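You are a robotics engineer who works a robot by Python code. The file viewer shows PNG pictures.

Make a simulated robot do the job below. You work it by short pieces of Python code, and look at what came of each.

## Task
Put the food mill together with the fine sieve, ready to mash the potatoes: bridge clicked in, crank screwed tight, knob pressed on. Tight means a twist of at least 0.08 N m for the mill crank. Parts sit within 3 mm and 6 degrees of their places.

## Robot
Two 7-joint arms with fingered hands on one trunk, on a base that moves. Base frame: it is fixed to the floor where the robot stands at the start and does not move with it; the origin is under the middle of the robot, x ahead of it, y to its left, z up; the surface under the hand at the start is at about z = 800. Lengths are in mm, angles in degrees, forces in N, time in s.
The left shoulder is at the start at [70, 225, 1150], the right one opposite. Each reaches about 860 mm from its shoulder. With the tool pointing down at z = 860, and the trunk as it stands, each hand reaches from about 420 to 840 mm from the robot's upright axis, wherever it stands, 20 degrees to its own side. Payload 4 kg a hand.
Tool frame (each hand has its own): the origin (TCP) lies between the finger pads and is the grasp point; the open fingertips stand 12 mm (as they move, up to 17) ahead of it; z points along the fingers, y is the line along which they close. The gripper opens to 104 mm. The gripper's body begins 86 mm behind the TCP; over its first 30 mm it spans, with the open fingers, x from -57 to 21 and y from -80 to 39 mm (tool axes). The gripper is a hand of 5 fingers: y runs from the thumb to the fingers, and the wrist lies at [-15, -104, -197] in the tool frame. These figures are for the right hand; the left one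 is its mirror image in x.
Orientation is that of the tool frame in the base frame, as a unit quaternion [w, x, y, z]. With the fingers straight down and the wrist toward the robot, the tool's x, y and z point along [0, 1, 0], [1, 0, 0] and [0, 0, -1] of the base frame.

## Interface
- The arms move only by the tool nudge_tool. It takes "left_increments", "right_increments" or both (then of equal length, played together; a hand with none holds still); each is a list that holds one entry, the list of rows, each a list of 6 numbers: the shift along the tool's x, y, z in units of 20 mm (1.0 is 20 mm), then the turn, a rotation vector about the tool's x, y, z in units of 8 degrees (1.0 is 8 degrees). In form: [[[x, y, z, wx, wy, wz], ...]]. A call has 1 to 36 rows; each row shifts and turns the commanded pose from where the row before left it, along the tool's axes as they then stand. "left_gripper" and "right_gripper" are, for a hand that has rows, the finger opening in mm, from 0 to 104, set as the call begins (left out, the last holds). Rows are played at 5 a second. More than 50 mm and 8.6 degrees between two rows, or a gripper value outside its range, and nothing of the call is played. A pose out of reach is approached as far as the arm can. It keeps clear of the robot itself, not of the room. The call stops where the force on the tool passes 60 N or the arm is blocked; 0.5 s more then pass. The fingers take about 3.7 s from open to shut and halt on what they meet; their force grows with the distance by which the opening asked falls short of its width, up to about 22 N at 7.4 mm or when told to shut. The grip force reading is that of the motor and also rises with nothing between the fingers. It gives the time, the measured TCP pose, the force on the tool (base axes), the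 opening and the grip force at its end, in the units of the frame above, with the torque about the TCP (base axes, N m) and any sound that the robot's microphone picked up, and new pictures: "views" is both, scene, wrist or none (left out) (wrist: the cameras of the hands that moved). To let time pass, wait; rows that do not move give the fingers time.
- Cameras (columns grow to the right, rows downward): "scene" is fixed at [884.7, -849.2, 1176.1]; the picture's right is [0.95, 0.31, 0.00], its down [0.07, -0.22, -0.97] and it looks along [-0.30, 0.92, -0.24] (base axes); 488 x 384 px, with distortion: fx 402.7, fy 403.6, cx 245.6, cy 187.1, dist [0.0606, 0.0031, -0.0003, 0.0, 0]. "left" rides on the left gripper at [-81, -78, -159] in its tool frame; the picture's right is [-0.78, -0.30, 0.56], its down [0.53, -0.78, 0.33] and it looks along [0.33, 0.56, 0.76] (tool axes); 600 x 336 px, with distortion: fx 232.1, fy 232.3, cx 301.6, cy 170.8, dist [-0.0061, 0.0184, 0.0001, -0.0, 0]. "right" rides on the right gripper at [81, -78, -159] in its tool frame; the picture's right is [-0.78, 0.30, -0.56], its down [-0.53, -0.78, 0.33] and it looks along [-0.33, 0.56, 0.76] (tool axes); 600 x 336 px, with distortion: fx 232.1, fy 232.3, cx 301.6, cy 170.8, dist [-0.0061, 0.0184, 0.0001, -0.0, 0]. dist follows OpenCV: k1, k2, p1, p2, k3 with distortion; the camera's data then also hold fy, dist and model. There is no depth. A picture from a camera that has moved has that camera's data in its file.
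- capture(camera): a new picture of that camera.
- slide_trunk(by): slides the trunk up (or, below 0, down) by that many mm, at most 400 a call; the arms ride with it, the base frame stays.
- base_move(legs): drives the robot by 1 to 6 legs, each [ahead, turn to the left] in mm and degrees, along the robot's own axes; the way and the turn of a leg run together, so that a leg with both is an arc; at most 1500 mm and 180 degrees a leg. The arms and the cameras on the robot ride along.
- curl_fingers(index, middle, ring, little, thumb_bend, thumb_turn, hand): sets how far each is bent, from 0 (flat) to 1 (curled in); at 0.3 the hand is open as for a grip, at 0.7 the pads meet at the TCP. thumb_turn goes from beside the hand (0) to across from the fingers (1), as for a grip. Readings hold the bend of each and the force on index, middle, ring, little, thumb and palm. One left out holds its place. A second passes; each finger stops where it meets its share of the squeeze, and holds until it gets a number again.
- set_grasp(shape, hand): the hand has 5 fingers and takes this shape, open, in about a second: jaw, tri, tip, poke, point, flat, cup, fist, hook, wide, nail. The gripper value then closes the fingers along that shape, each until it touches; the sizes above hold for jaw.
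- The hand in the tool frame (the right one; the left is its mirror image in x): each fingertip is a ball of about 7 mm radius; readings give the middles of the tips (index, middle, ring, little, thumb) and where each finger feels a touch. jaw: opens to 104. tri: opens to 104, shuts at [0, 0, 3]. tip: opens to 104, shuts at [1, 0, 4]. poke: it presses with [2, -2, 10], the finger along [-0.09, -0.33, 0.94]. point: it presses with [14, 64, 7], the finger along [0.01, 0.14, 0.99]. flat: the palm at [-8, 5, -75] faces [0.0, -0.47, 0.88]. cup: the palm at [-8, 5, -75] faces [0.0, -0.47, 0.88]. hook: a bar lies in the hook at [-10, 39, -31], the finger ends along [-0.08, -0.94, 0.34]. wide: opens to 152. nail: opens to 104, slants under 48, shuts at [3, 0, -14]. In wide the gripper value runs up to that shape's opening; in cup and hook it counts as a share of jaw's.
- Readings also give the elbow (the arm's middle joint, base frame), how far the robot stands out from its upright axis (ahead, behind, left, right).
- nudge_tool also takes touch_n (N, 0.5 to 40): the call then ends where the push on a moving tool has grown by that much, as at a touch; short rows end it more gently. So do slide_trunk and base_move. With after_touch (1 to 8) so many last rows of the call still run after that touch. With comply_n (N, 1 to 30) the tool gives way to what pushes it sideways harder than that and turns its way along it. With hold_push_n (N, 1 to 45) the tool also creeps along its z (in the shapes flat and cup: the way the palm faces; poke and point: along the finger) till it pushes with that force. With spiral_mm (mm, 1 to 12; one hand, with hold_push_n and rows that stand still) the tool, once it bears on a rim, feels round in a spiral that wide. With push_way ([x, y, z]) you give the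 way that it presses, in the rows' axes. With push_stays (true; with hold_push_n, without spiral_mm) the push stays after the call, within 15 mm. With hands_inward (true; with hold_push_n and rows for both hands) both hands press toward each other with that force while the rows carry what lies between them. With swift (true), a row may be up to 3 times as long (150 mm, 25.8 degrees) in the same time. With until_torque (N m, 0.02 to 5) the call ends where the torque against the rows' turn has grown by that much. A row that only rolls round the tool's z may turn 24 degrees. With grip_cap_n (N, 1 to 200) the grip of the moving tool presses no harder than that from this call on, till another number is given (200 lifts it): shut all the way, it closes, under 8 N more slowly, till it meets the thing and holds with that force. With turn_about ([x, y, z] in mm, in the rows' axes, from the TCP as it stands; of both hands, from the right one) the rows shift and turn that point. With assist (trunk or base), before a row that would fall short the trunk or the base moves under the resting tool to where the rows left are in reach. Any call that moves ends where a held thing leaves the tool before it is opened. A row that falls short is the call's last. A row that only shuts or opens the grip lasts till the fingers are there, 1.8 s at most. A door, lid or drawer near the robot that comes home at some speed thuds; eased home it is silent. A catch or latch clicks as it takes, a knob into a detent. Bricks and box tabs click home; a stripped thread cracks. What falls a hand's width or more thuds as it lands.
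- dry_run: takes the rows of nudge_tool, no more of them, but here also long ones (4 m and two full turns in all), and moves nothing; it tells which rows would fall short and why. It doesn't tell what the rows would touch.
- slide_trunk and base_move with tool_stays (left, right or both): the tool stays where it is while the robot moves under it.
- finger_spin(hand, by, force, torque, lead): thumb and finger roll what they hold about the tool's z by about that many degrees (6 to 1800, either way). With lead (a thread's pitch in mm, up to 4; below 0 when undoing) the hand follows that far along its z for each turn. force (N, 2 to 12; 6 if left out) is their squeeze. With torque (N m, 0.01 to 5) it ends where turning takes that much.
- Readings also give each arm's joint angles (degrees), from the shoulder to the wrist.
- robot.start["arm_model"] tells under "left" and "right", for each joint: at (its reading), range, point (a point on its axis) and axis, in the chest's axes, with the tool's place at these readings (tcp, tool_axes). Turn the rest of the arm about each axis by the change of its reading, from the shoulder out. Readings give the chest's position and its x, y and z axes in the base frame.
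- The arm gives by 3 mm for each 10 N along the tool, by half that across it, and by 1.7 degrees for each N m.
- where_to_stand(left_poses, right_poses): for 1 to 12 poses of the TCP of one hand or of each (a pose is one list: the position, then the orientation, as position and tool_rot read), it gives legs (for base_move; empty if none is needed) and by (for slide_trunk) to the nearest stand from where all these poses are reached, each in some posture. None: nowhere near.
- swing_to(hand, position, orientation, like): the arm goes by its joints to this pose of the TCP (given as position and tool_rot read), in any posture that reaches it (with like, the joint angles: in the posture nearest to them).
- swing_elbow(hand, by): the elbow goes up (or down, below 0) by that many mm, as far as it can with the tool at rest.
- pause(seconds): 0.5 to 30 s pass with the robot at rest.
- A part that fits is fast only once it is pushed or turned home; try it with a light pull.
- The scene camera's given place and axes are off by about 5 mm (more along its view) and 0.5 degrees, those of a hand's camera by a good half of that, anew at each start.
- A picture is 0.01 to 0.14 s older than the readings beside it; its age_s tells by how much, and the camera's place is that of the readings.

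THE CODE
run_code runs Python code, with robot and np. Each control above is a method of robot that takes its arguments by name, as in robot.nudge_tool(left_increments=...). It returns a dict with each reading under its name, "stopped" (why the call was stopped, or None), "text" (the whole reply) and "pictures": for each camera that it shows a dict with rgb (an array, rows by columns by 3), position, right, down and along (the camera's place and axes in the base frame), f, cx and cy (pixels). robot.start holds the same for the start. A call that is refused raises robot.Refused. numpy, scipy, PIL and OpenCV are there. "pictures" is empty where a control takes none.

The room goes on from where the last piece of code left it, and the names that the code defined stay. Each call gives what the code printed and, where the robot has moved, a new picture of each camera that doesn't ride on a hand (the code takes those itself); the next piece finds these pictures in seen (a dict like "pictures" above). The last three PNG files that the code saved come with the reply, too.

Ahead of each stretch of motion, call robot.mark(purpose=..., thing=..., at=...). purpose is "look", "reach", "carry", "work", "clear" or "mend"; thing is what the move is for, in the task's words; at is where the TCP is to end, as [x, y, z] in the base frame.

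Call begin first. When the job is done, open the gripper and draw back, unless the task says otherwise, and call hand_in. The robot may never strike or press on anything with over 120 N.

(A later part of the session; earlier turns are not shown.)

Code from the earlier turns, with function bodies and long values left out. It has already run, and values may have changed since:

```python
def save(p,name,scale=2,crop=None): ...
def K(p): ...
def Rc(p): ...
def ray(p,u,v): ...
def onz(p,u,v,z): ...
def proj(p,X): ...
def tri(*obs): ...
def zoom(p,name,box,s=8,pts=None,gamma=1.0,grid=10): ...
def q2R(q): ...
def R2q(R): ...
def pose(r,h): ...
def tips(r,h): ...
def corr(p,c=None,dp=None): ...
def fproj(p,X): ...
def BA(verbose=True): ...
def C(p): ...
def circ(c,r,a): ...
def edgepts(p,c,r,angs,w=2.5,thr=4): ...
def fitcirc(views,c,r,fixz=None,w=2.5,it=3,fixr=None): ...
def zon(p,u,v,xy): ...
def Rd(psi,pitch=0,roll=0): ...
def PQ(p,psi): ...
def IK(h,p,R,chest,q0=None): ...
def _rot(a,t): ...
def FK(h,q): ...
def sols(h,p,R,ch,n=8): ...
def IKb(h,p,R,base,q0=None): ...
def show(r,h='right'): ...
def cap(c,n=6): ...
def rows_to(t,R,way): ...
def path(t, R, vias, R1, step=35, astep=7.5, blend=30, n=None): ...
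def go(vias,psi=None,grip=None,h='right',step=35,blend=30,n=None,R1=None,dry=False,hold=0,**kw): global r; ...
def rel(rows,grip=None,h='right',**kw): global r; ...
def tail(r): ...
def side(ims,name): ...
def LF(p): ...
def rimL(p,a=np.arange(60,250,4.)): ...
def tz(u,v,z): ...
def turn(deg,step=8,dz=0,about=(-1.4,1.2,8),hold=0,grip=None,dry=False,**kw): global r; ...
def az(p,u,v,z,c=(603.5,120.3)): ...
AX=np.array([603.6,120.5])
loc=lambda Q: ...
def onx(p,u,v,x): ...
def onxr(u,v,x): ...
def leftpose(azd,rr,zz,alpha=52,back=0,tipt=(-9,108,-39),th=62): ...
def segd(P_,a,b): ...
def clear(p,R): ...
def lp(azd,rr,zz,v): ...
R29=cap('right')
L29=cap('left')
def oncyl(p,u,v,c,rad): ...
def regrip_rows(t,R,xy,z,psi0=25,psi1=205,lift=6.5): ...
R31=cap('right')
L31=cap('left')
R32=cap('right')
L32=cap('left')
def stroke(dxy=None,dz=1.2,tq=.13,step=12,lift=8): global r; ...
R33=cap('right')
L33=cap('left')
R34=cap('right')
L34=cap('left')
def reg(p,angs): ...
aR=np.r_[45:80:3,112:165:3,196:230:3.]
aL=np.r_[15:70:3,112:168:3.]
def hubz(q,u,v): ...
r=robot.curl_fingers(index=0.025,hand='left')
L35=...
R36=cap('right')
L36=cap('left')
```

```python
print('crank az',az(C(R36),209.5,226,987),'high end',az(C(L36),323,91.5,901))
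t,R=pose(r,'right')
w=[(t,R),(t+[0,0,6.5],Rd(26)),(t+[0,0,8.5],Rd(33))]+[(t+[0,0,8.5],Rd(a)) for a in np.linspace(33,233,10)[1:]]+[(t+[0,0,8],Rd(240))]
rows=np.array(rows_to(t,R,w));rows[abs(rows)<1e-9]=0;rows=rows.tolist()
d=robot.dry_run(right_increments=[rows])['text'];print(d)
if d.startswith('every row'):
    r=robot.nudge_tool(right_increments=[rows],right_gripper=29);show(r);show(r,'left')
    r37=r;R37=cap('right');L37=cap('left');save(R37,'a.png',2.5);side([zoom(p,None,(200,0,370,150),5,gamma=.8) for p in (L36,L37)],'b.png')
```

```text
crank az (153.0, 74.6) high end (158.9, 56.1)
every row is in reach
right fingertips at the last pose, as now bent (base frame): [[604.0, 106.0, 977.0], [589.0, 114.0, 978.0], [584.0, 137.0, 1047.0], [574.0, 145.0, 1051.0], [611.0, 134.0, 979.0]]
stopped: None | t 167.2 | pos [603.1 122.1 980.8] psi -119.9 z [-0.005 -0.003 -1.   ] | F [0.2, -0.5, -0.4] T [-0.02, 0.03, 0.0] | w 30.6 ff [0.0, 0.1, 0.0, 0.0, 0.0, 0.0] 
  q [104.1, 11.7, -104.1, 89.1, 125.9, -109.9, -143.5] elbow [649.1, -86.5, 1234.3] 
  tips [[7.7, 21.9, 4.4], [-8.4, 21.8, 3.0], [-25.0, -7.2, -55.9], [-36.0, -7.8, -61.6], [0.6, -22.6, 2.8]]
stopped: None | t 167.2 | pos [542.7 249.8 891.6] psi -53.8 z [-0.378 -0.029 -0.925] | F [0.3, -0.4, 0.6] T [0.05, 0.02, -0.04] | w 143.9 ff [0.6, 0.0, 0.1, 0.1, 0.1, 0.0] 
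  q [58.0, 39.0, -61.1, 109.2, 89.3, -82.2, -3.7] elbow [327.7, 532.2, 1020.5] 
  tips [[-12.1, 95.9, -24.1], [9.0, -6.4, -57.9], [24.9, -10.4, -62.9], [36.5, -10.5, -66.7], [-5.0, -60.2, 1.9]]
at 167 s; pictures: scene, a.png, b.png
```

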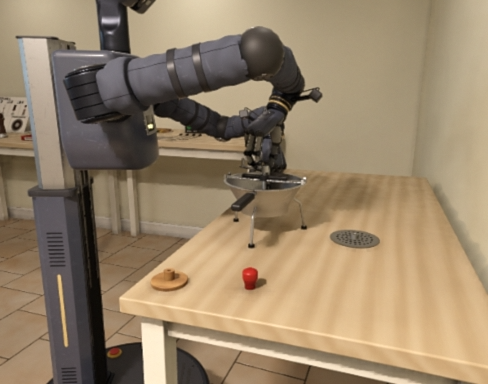

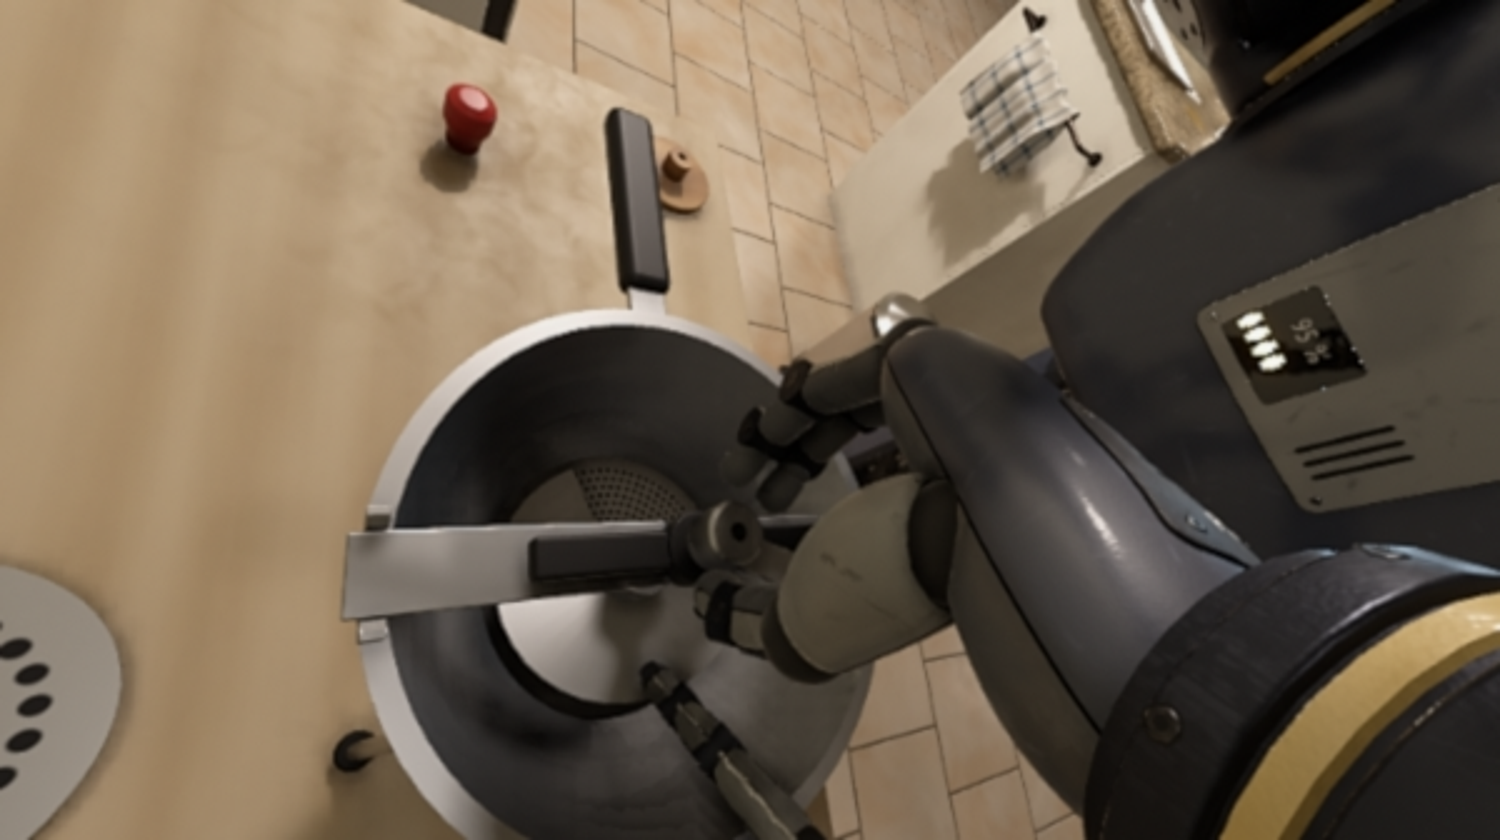

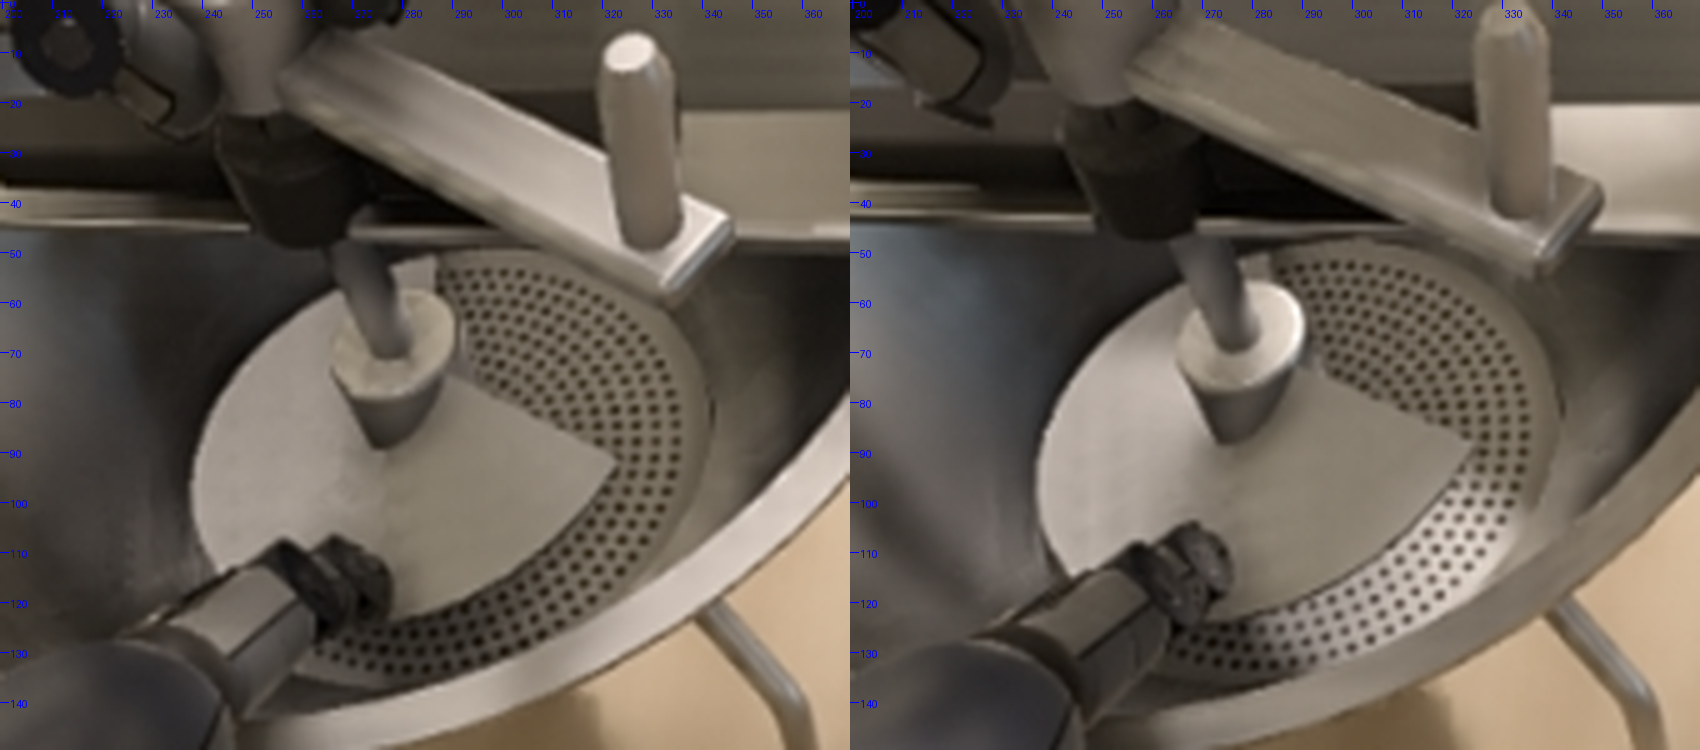

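```python
rel([[0,0,4],[0,0,3]])
rel([[0,0,0]],grip=8)
r=robot.nudge_tool(right_increments=[[[0,0,0,0,0,10/8]]*21],hold_push_n=1.5,until_torque=.13);show(r);tail(r);show(r,'left')
r38=r;R38=cap('right');L38=cap('left');save(R38,'a.png',2.5);side([zoom(p,None,(200,0,370,150),5,gamma=.8) for p in (L37,L38)],'b.png')
side([zoom(p,None,(230,0,285,50),11,gamma=.6) for p in (L33,L35,L38)],'c.png')
```

```text
stopped: None | t 168.1 | pos [601.8 120.4 973.4] psi -119.9 z [-0.005 -0.003 -1.   ] | F [0.1, 0.2, 0.1] T [0.01, 0.01, 0.02] | w 30.6 ff [0.0, 0.0, 0.0, 0.1, 0.0, 0.0] 
  q [103.4, 11.7, -104.4, 89.3, 125.3, -109.3, -143.4] elbow [648.1, -90.9, 1227.7] 
  tips [[7.7, 21.9, 4.4], [-8.4, 21.8, 3.0], [-25.0, -7.2, -55.9], [-36.0, -7.8, -61.6], [0.6, -22.6, 2.8]]
stopped: None | t 169.4 | pos [602.1 120.5 972.1] psi -119.9 z [-0.005 -0.003 -1.   ] | F [1.0, 1.1, -0.4] T [0.0, 0.0, 0.0] | w 14.0 ff [8.1, 8.6, 0.0, 0.0, 19.3, 0.0] 
  q [103.3, 11.7, -104.4, 89.2, 125.2, -109.4, -143.5] elbow [649.6, -84.8, 1224.7] 
  tips [[8.8, 12.5, 2.4], [-9.5, 11.2, 3.0], [-25.1, -7.7, -60.2], [-35.9, -7.3, -67.7], [-0.3, -15.6, 3.3]]
stopped: None | t 174.1 | pos [602.  120.2 971.6] psi 29.9 z [ 0.002 -0.001 -1.   ] | F [1.2, 1.6, -0.3] T [0.03, -0.04, 0.02] | w 14.1 ff [7.0, 8.7, 0.0, 0.0, 14.6, 0.1] 
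  q [118.7, 31.4, -114.9, 135.6, 61.8, -70.0, 102.0] elbow [631.9, -209.4, 1288.7] 
  tips [[8.8, 12.5, 2.4], [-9.5, 11.2, 3.0], [-25.2, -4.5, -64.7], [-36.8, -6.2, -71.0], [-0.3, -15.6, 3.3]]
["right joints allow a turn about the tool's z of: [130.0, -250.0]"] None
stopped: None | t 174.1 | pos [543.7 251.2 892.2] psi -53.7 z [-0.376 -0.035 -0.926] | F [0.4, -0.3, 0.8] T [-0.16, -0.13, 0.1] | w 145.8 ff [1.8, 0.0, 0.0, 0.0, 0.1, 0.0] 
  q [58.0, 39.0, -61.0, 109.2, 89.4, -82.1, -3.7] elbow [327.6, 532.1, 1020.2] 
  tips [[-12.3, 97.9, -25.8], [9.0, -6.4, -57.9], [24.9, -10.4, -62.9], [36.5, -10.5, -66.7], [-5.0, -60.2, 1.9]]
at 174 s; pictures: scene, a.png, b.png, c.png
```

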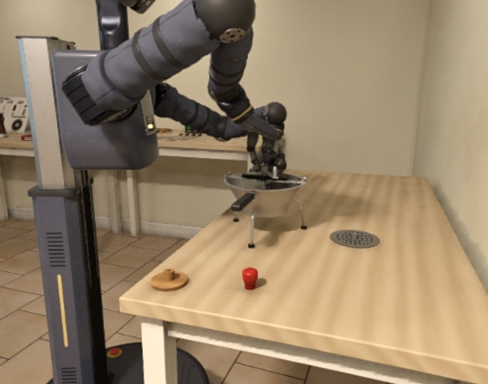

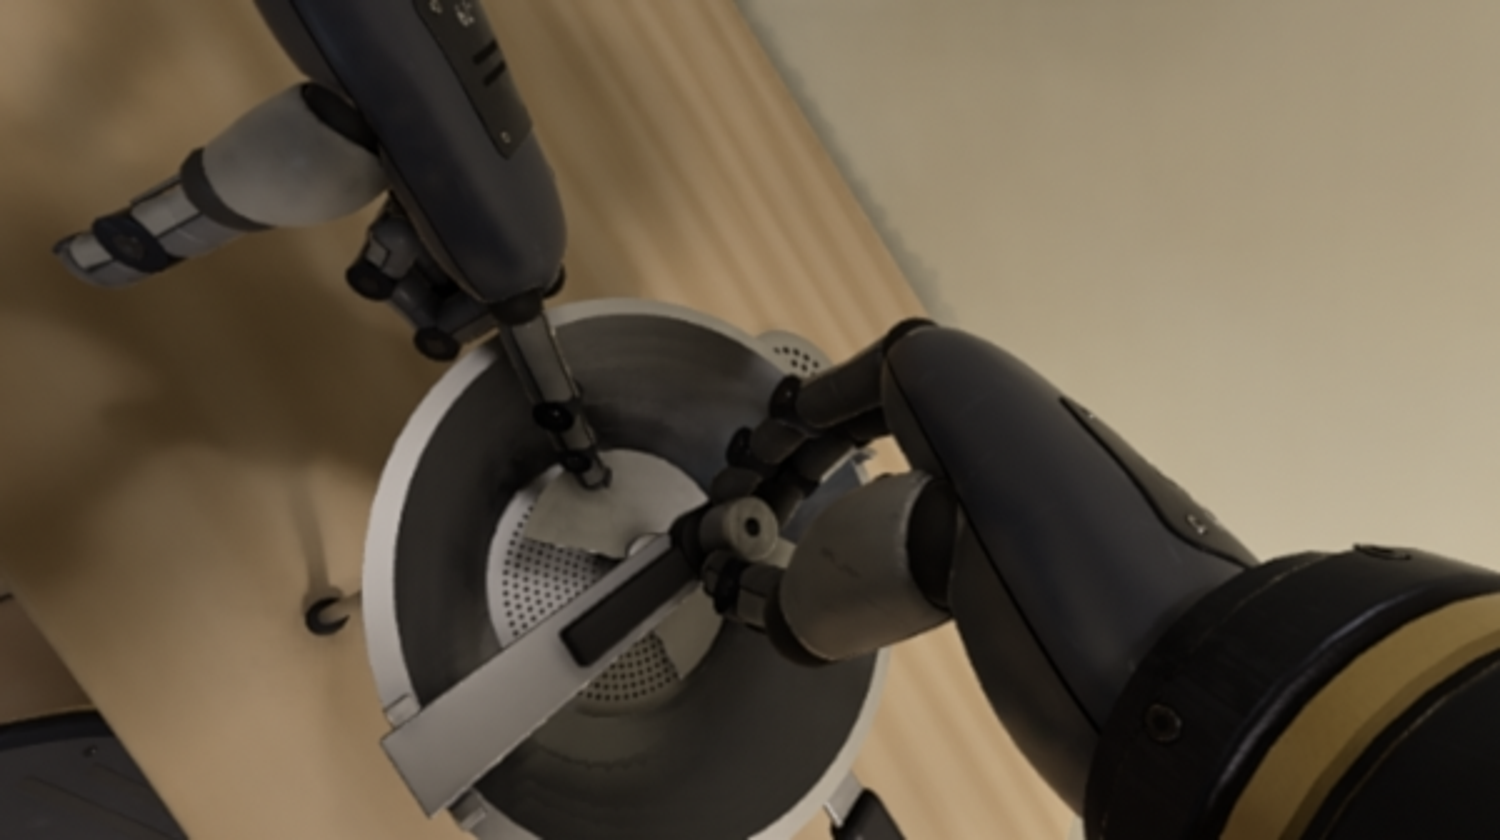

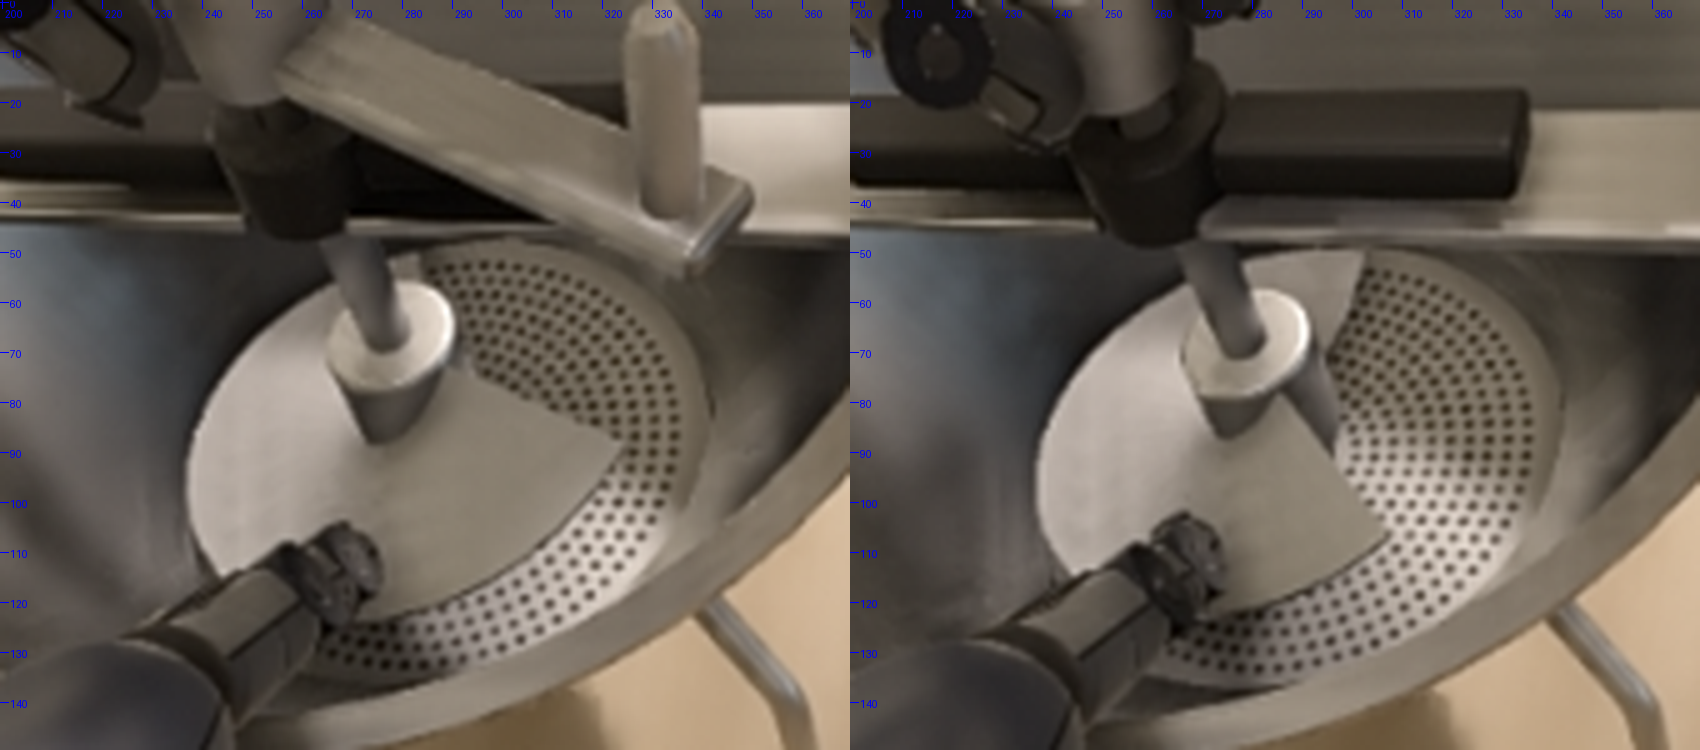

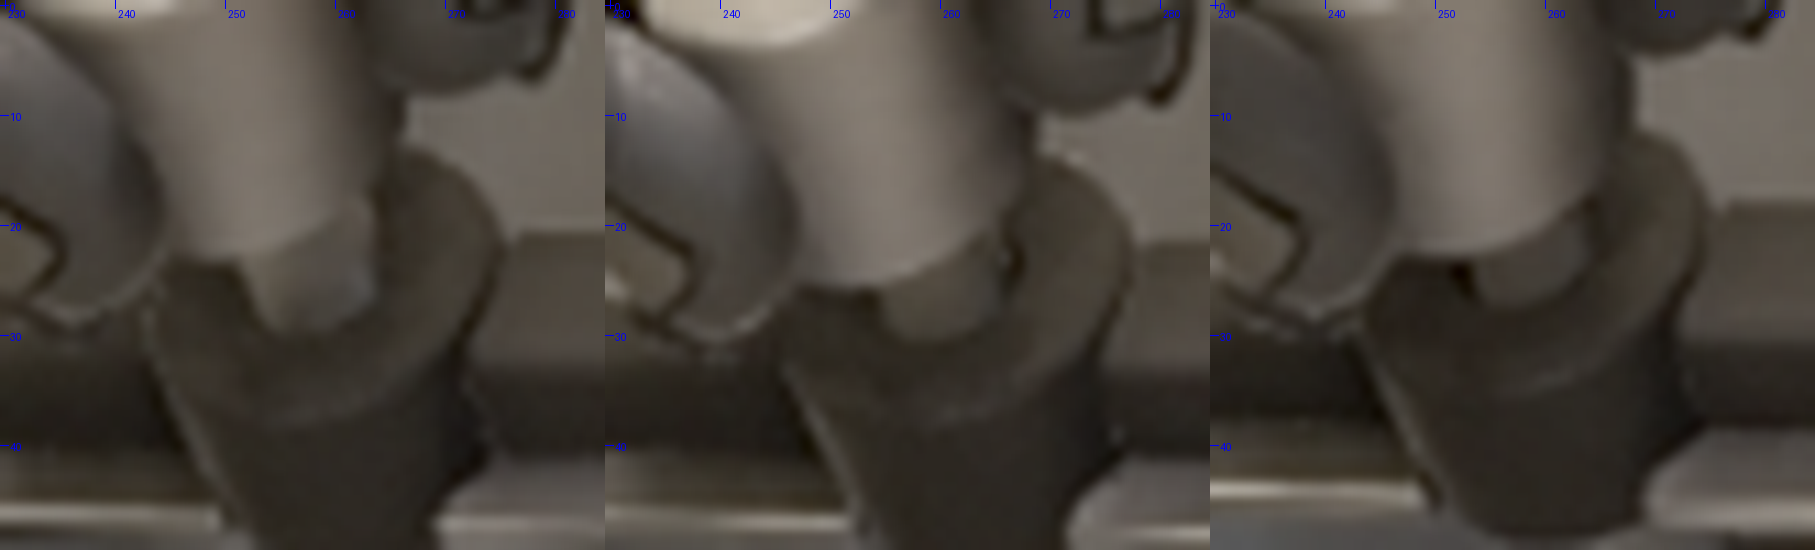

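```python
t,R=pose(r,'right')
rows=regrip_rows(np.zeros(3),R,np.array([.5,.6]),.8,psi0=30,psi1=210,lift=8)
r=robot.nudge_tool(right_increments=[rows],right_gripper=29);show(r)
rel([[0,0,0]],grip=8)
robot.mark(purpose='work',thing='mill blade, to hold it still',at=[543,251,889])
dn=[float(x) for x in pose(r,'left')[1].T@np.array([0,0,-1.])]
rel([[0,0,0]]*4,h='left',hold_push_n=5.5,push_way=dn,push_stays=True);tail(r);print(r.get('left_touch'),r.get('left_mean force'))
L39=cap('left');zoom(L39,'b.png',(200,0,370,170),6,gamma=.8)
```

```text
stopped: None | t 178.2 | pos [603.6 121.6 972.5] psi -150.0 z [-0.005 -0.004 -1.   ] | F [-0.1, 0.2, -0.1] T [-0.02, -0.02, 0.02] | w 31.1 ff [0.1, 0.0, 0.0, 0.1, 0.0, 0.0] 
  q [97.3, 18.3, -97.6, 87.5, 129.6, -104.2, -118.5] elbow [662.2, -121.9, 1192.0] 
  tips [[8.8, 21.6, 3.4], [-9.3, 22.5, 3.1], [-25.0, -6.6, -54.7], [-37.1, -8.5, -62.0], [0.4, -22.6, 3.1]]
stopped: None | t 179.7 | pos [603.7 121.9 972.7] psi -150.1 z [-0.005 -0.004 -1.   ] | F [-0.1, 0.7, -0.1] T [0.02, 0.04, -0.01] | w 14.9 ff [8.1, 8.0, 0.0, 0.1, 16.1, 0.1] 
  q [97.3, 18.3, -97.7, 87.4, 129.6, -104.1, -118.4] elbow [662.0, -120.1, 1192.1] 
  tips [[9.0, 12.1, 4.0], [-8.7, 12.2, 3.0], [-25.7, -7.1, -60.1], [-35.7, -7.5, -65.7], [-0.7, -15.1, 1.8]]
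stopped: None | t 181.0 | pos [544.4 249.4 888.7] psi -53.6 z [-0.371 -0.039 -0.928] | F [1.6, -1.2, 5.8] T [-0.2, -0.2, -0.02] | w 141.6 ff [7.4, 0.0, 0.0, 0.1, 0.0, 0.0] 
  q [57.4, 39.2, -60.9, 109.2, 89.1, -81.3, -4.3] elbow [329.3, 533.0, 1020.5] 
  tips [[-11.6, 94.8, -21.3], [9.0, -6.4, -57.9], [24.9, -10.4, -62.9], [36.5, -10.5, -66.7], [-5.0, -60.2, 1.9]]
[] [0.16, 0.93, 0.18]
[[-7.1, 40.2, -62.2], None, None, None, None] [0.22, -0.17, 3.07]
at 181 s; pictures: scene, b.png
```

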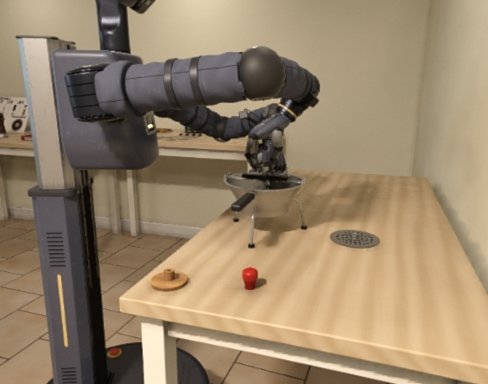

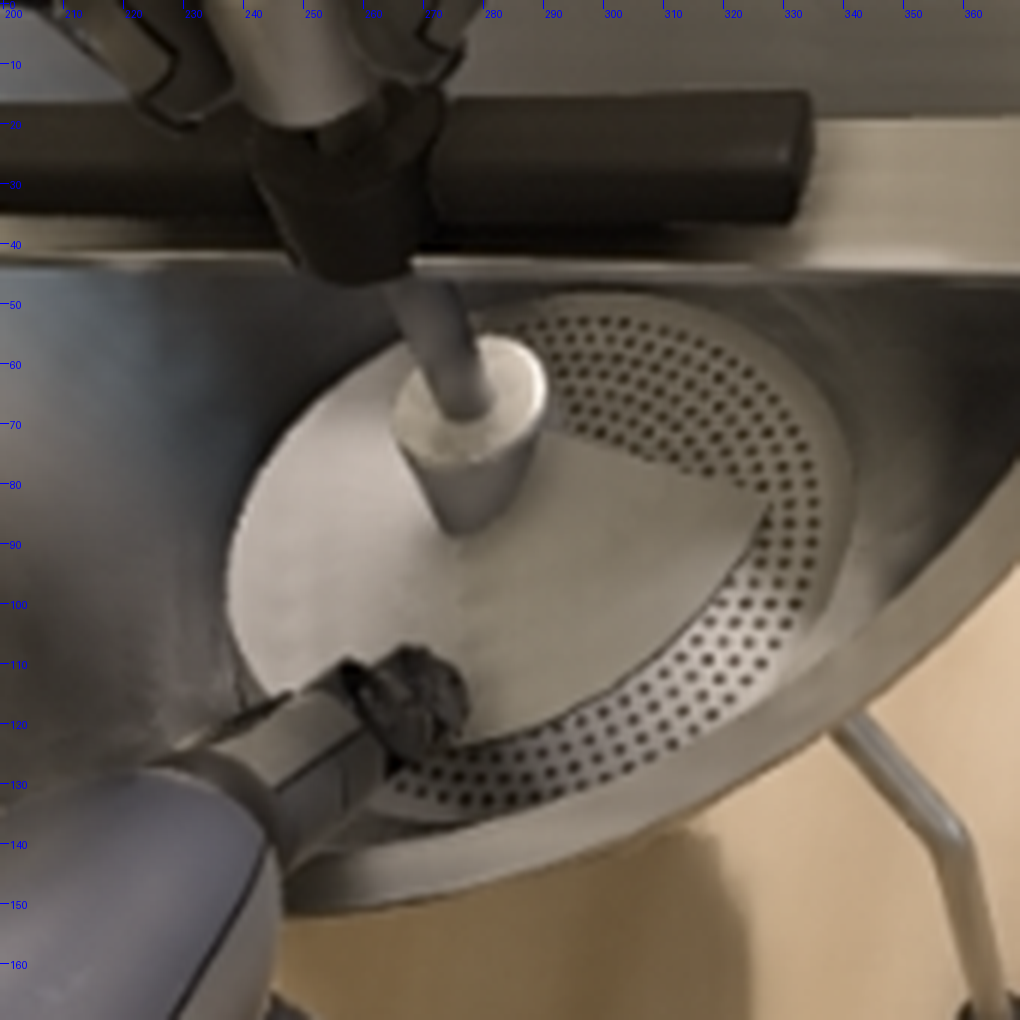

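```python
robot.mark(purpose='work',thing='crank',at=[603.6,121.5,972])
r=robot.nudge_tool(right_increments=[[[0,0,0,0,0,10/8]]*18],hold_push_n=1.5,until_torque=.10);show(r);tail(r);show(r,'left');print(r.get('left_touch'))
r40=r;R40=cap('right');L40=cap('left');save(R40,'a.png',2.5);side([zoom(p,None,(200,0,370,150),5,gamma=.8) for p in (L39,L40)],'b.png')
```

```text
stopped: None | t 185.1 | pos [603.3 121.8 972.1] psi 30.2 z [-0.001  0.003 -1.   ] | F [0.5, 1.5, 1.7] T [0.01, 0.04, 0.01] | w 14.4 ff [9.9, 7.9, 0.0, 0.0, 16.3, 0.0] 
  q [108.1, 34.6, -104.8, 135.4, 59.7, -78.2, 96.9] elbow [645.8, -217.5, 1236.7] 
  tips [[9.4, 11.4, 3.2], [-9.3, 11.9, 3.1], [-25.1, -3.9, -65.1], [-37.3, -5.8, -69.9], [1.8, -14.6, 2.0]]
["right joints allow a turn about the tool's z of: [130.0, -250.0]"] None
stopped: None | t 185.1 | pos [543.3 248.6 886.3] psi -54.0 z [-0.367 -0.043 -0.929] | F [-0.8, -3.2, 7.3] T [-0.42, -0.35, -0.18] | w 143.7 ff [6.6, 0.2, 0.0, 0.0, 0.0, 0.1] 
  q [57.0, 39.1, -60.9, 109.1, 89.1, -80.9, -4.9] elbow [324.7, 529.0, 1017.3] 
  tips [[-11.3, 97.7, -25.3], [9.0, -6.4, -57.9], [24.9, -10.4, -62.9], [36.5, -10.5, -66.7], [-5.0, -60.2, 1.9]]
[[-10.3, 96.6, -20.5], None, None, None, None]
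at 185 s; pictures: scene, a.png, b.png
```

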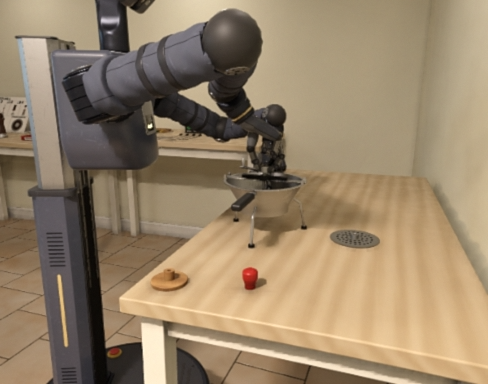

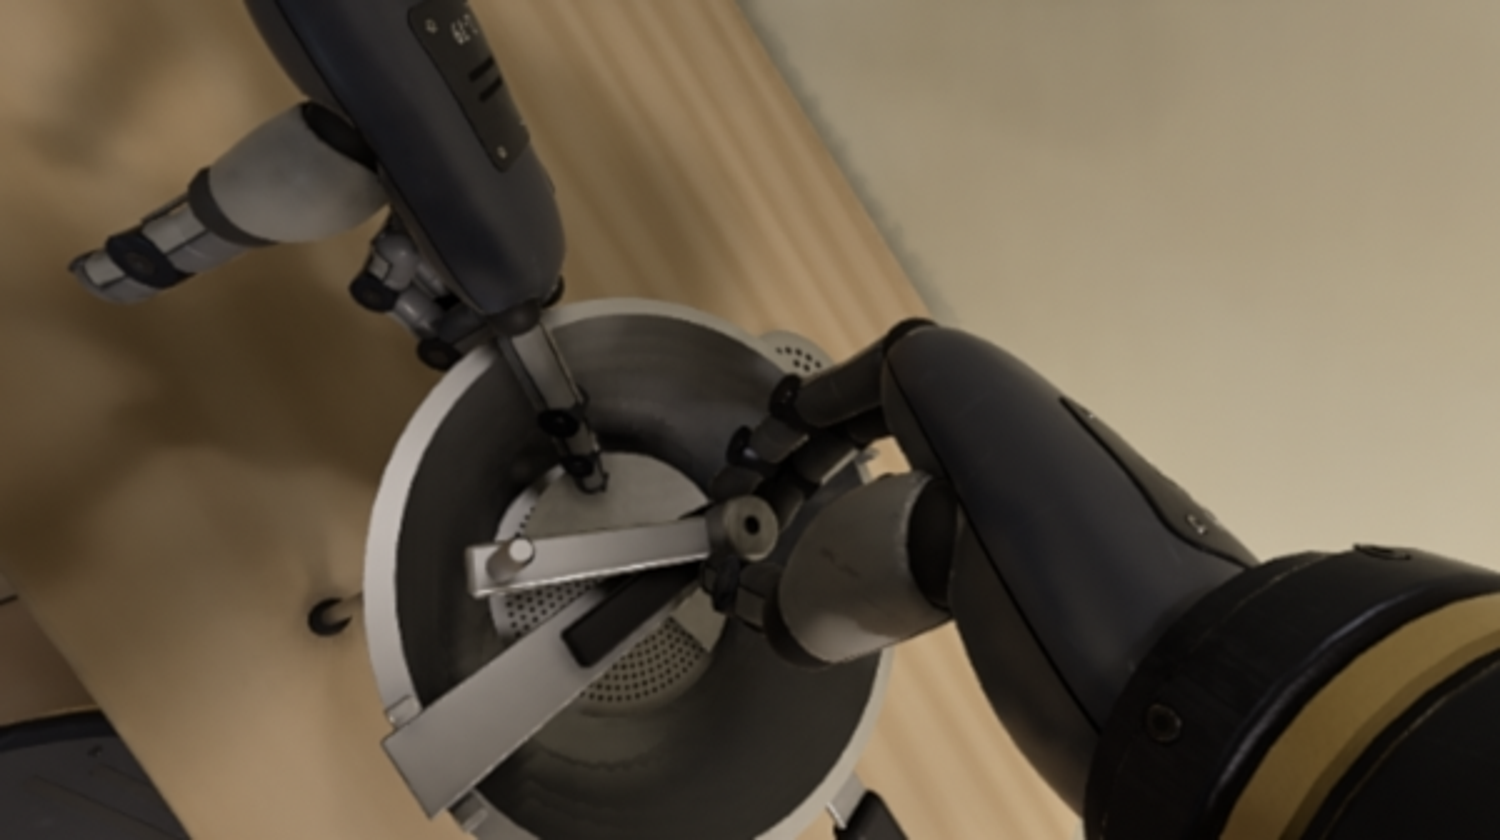

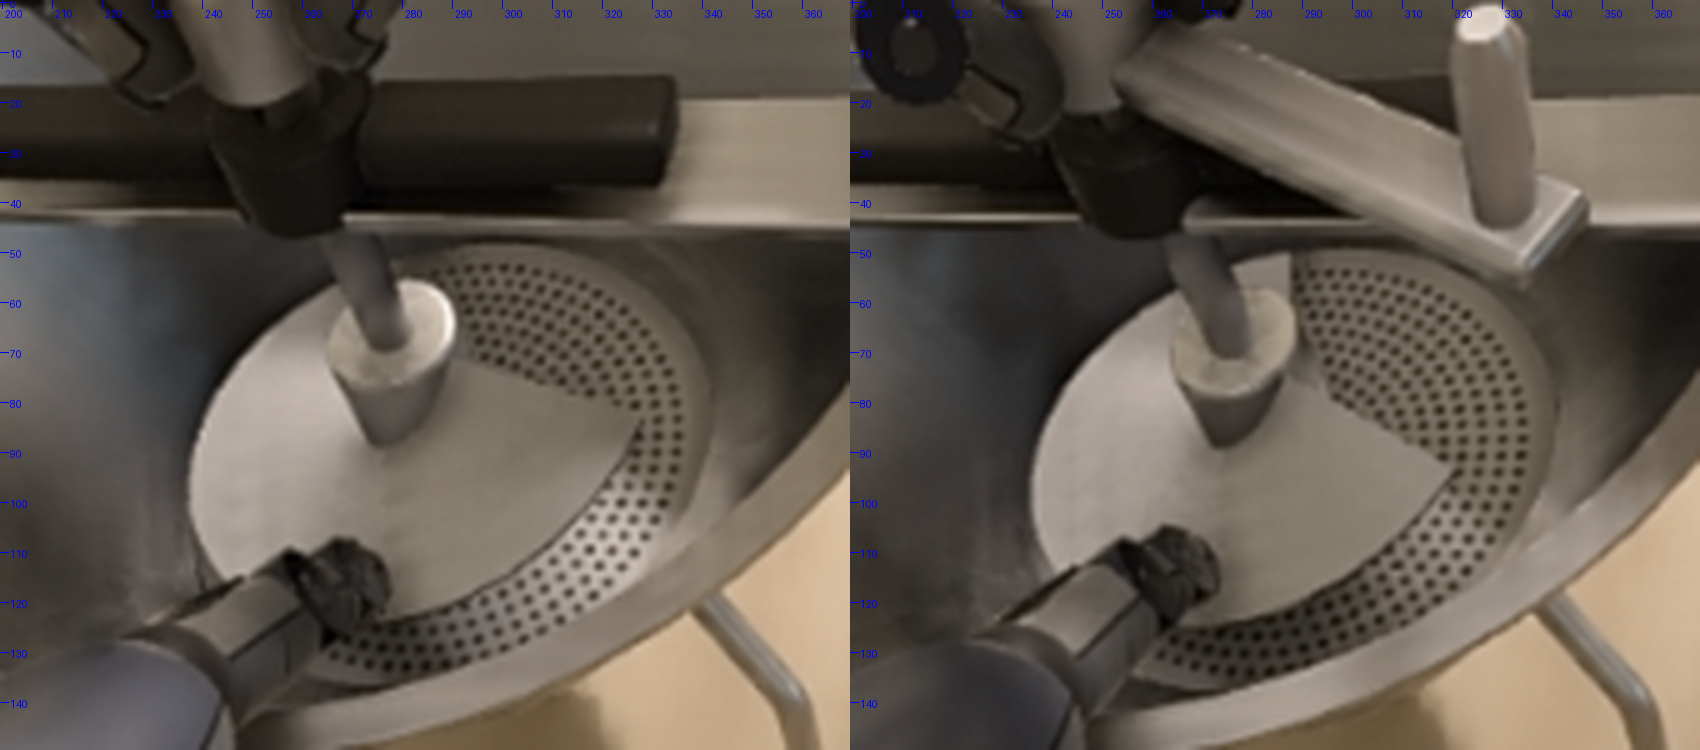

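```python
q=reg(R40,np.r_[45:80:3,112:140:3,196:230:3.]);print('hub z',hubz(q,300.5,209.8),'pin',tri((q,208,220),(reg(L40,aL),325.3,4.3)))
q=reg(R36,np.r_[45:80:3,112:140:3,196:230:3.]);print('36 hub z',hubz(q,300.5,210),'pin',tri((q,209.5,226),(reg(L36,aL),325.3,10)))
rows=[[0,0,0,0,0,7/8]]*10
d=robot.dry_run(right_increments=[rows])['text'];print(d)
if d.startswith('every row'):
    r=robot.nudge_tool(right_increments=[rows],hold_push_n=1.5,until_torque=.10);show(r);tail(r);show(r,'left');print(r.get('left_touch'))
    r41=r;R41=cap('right');L41=cap('left');save(R41,'a.png',2.5);side([zoom(p,None,(200,0,370,150),5,gamma=.8) for p in (L40,L41)],'b.png')
```

```text
hub z 974.6 pin (array([535.05189477, 152.98377064, 985.92226763]), [0.47665612118152934, 0.4766561211817741])
36 hub z 976.1 pin (array([536.19619606, 155.12391203, 987.99910157]), [0.38036530246347927, 0.380365302463521])
every row is in reach
right fingertips at the last pose, as now bent (base frame): [[619.0, 120.0, 968.0], [607.0, 107.0, 968.0], [584.0, 105.0, 1036.0], [575.0, 97.0, 1041.0], [593.0, 132.0, 969.0]]
stopped: stopped in row 5 (right hand): the torque grew by the amount asked; the commanded pose is now the measured one | t 187.2 | pos [602.3 122.4 973. ] psi 2.8 z [-0.007  0.004 -1.   ] | F [-0.6, 1.1, 0.6] T [0.03, -0.01, 0.14] | w 13.8 ff [11.8, 7.3, 0.0, 0.1, 16.8, 0.1] 
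  q [106.5, 24.3, -101.9, 130.5, 67.6, -96.5, 123.4] elbow [657.3, -162.2, 1238.9] 
  tips [[9.4, 11.4, 3.2], [-8.5, 12.4, 2.6], [-25.1, -3.9, -65.1], [-37.3, -5.8, -69.9], [-2.2, -15.5, 1.9]]
["right joints allow a turn about the tool's z of: [60.0, -270.0]", 'stopped in row 5 (right hand): the torque grew by the amount asked; the commanded pose is now the measured one'] None
stopped: stopped in row 5 (right hand): the torque grew by the amount asked; the commanded pose is now the measured one | t 187.2 | pos [546.  250.3 887.1] psi -53.3 z [-0.362 -0.048 -0.931] | F [4.0, -0.2, 5.6] T [-0.45, -0.29, 0.39] | w 140.7 ff [8.1, 0.0, 0.0, 0.0, 0.0, 0.1] 
  q [57.1, 39.2, -60.7, 109.1, 88.8, -80.8, -4.2] elbow [325.3, 534.8, 1019.8] 
  tips [[-15.3, 93.8, -21.0], [9.0, -6.4, -57.9], [24.9, -10.4, -62.9], [36.5, -10.5, -66.7], [-5.0, -60.2, 1.9]]
[[-14.7, 94.4, -17.0], None, None, None, None]
at 187 s; pictures: scene, a.png, b.png
```

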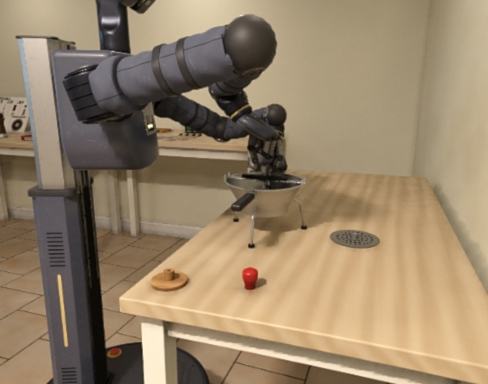

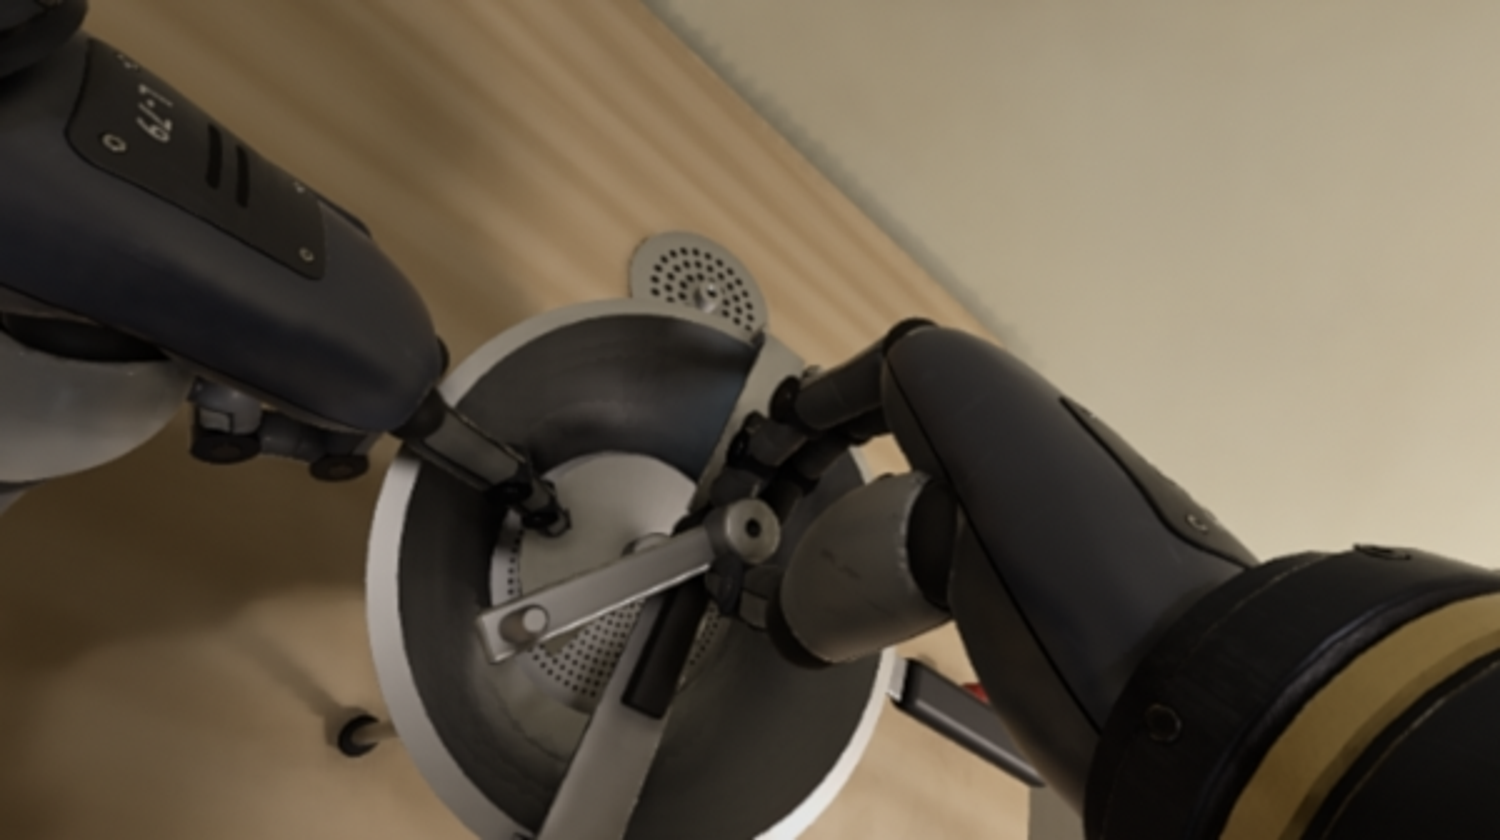

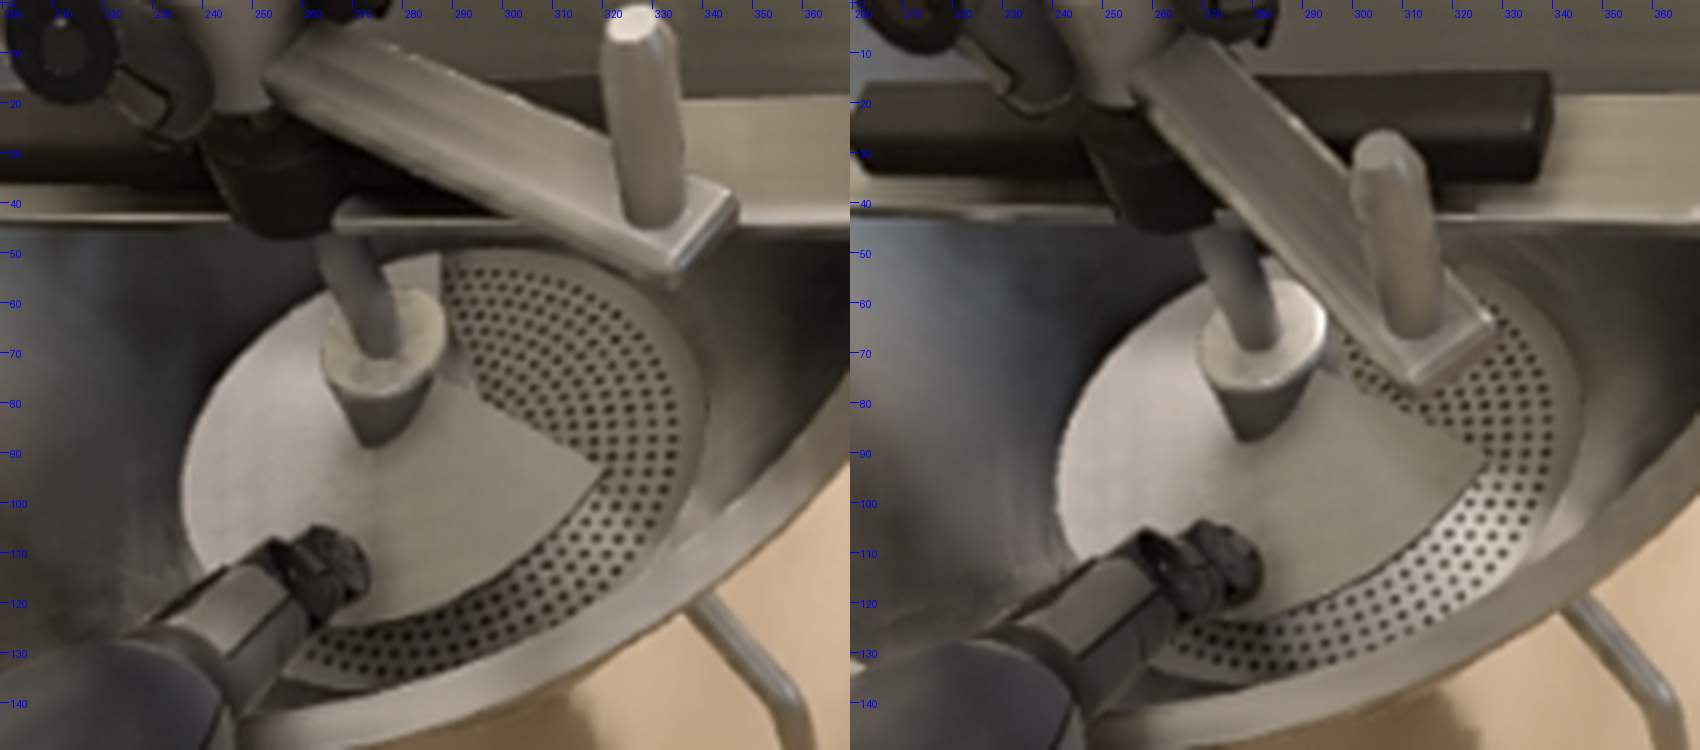

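```python
for i in range(3):
    r=robot.pause(seconds=.5);print(r['right_torque'],r['left_torque'],r['left_contact_force'],r.get('left_mean force'),r['left_fingertips'][0],[l for l in r['text'].split('\n') if 'heard' in l])
L42=cap('left');R42=cap('right');side([zoom(p,None,(200,0,370,150),5,gamma=.8) for p in (L41,L42)],'b.png')
```

```text
[0.0, 0.03, 0.07] [-0.49, -0.34, -0.07] [1.0, -2.3, 6.0] [2.18, -1.38, 5.91] [-8.0, 95.7, -24.2] []
[0.02, 0.01, 0.17] [-0.21, -0.26, 0.3] [3.6, -1.1, 7.9] [2.02, -1.84, 6.4] [-13.3, 95.4, -22.8] []
[0.01, -0.03, 0.12] [-0.44, -0.34, -0.02] [0.9, -2.1, 5.7] [1.48, -1.23, 5.22] [-9.6, 96.2, -25.1] []
at 189 s; pictures: scene, b.png
```

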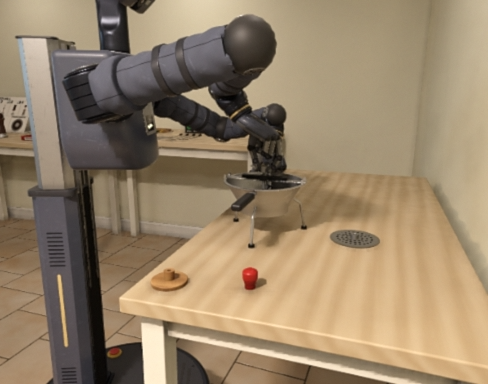

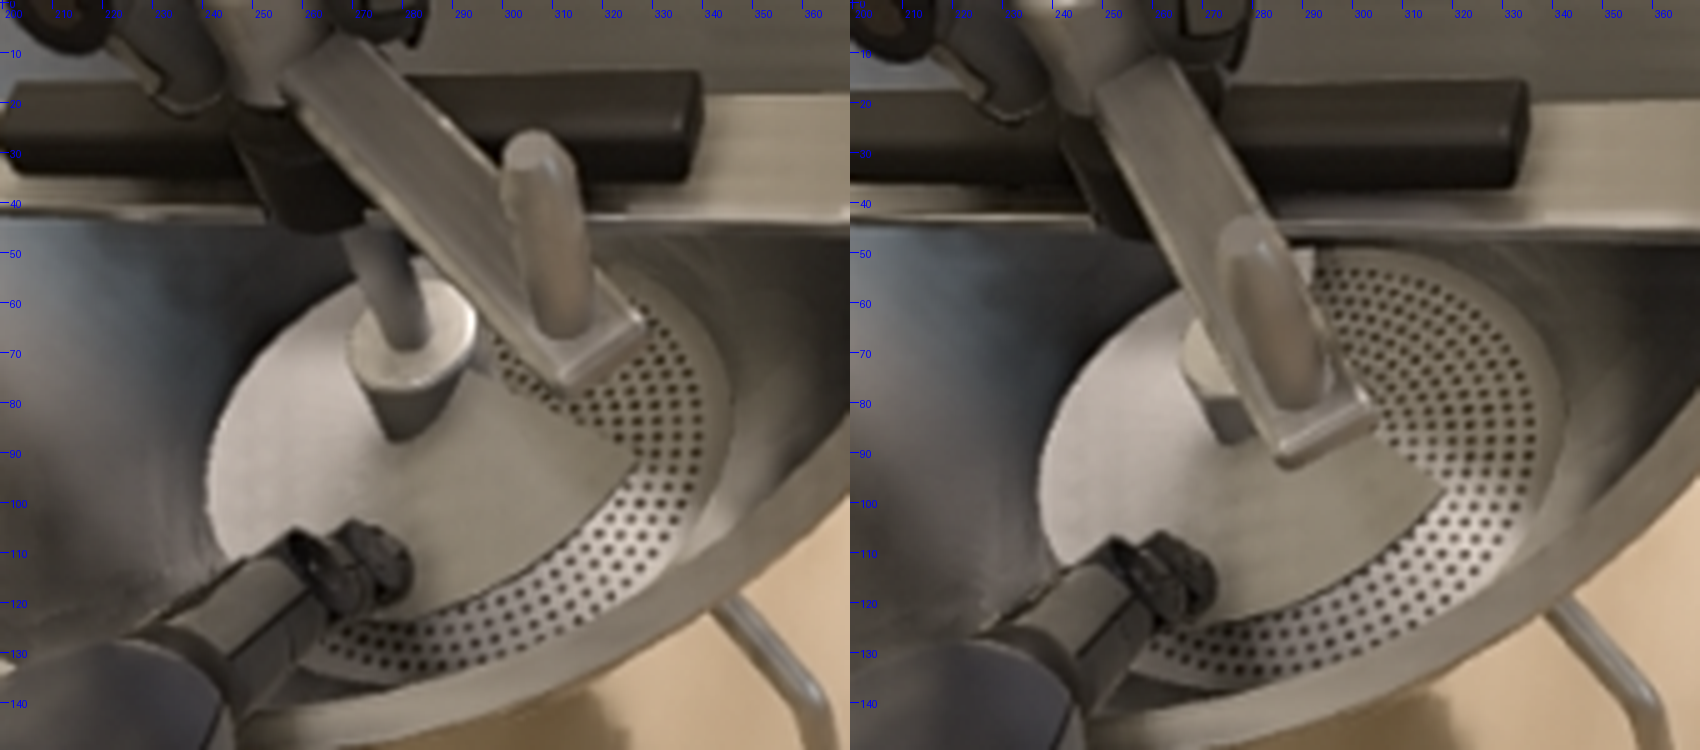

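```python
r=robot.nudge_tool(right_increments=[[[0,0,0,0,0,2.5/8]]*6],until_torque=.10);show(r);tail(r);show(r,'left');print(r.get('left_touch'))
L43=cap('left');R43=cap('right');side([zoom(p,None,(200,0,370,150),5,gamma=.8) for p in (L42,L43)],'b.png');side([zoom(p,None,(180,165,320,295),6,gamma=.7) for p in (R41,R42,R43)],'a.png')
```

```text
stopped: stopped in row 3 (right hand): the torque grew by the amount asked; the commanded pose is now the measured one | t 190.3 | pos [602.3 122.1 973.1] psi -1.5 z [-0.006  0.006 -1.   ] | F [1.0, 0.9, -1.1] T [-0.04, -0.01, 0.14] | w 13.7 ff [11.9, 6.2, 0.0, 0.0, 16.2, 0.0] 
  q [106.1, 23.0, -101.5, 129.5, 69.0, -98.9, 127.1] elbow [655.1, -150.5, 1239.7] 
  tips [[9.4, 12.6, 3.4], [-9.3, 11.8, 3.1], [-25.1, -3.9, -65.1], [-37.3, -5.8, -69.9], [-0.9, -14.5, 1.5]]
["right joints allow a turn about the tool's z of: [100.0, -280.0]", 'stopped in row 3 (right hand): the torque grew by the amount asked; the commanded pose is now the measured one'] None
stopped: stopped in row 3 (right hand): the torque grew by the amount asked; the commanded pose is now the measured one | t 190.3 | pos [545.2 249.5 887.6] psi -53.3 z [-0.365 -0.044 -0.93 ] | F [1.9, -1.9, 5.3] T [-0.36, -0.27, 0.07] | w 142.9 ff [5.9, 0.1, 0.0, 0.0, 0.0, 0.1] 
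  q [57.2, 39.2, -60.8, 109.2, 89.0, -81.0, -4.2] elbow [324.7, 533.9, 1017.9] 
  tips [[-10.3, 95.0, -24.5], [9.0, -6.4, -57.9], [24.9, -10.4, -62.9], [36.5, -10.5, -66.7], [-5.0, -60.2, 1.9]]
[[-10.3, 96.3, -18.9], None, None, None, None]
at 191 s; pictures: scene, b.png
```

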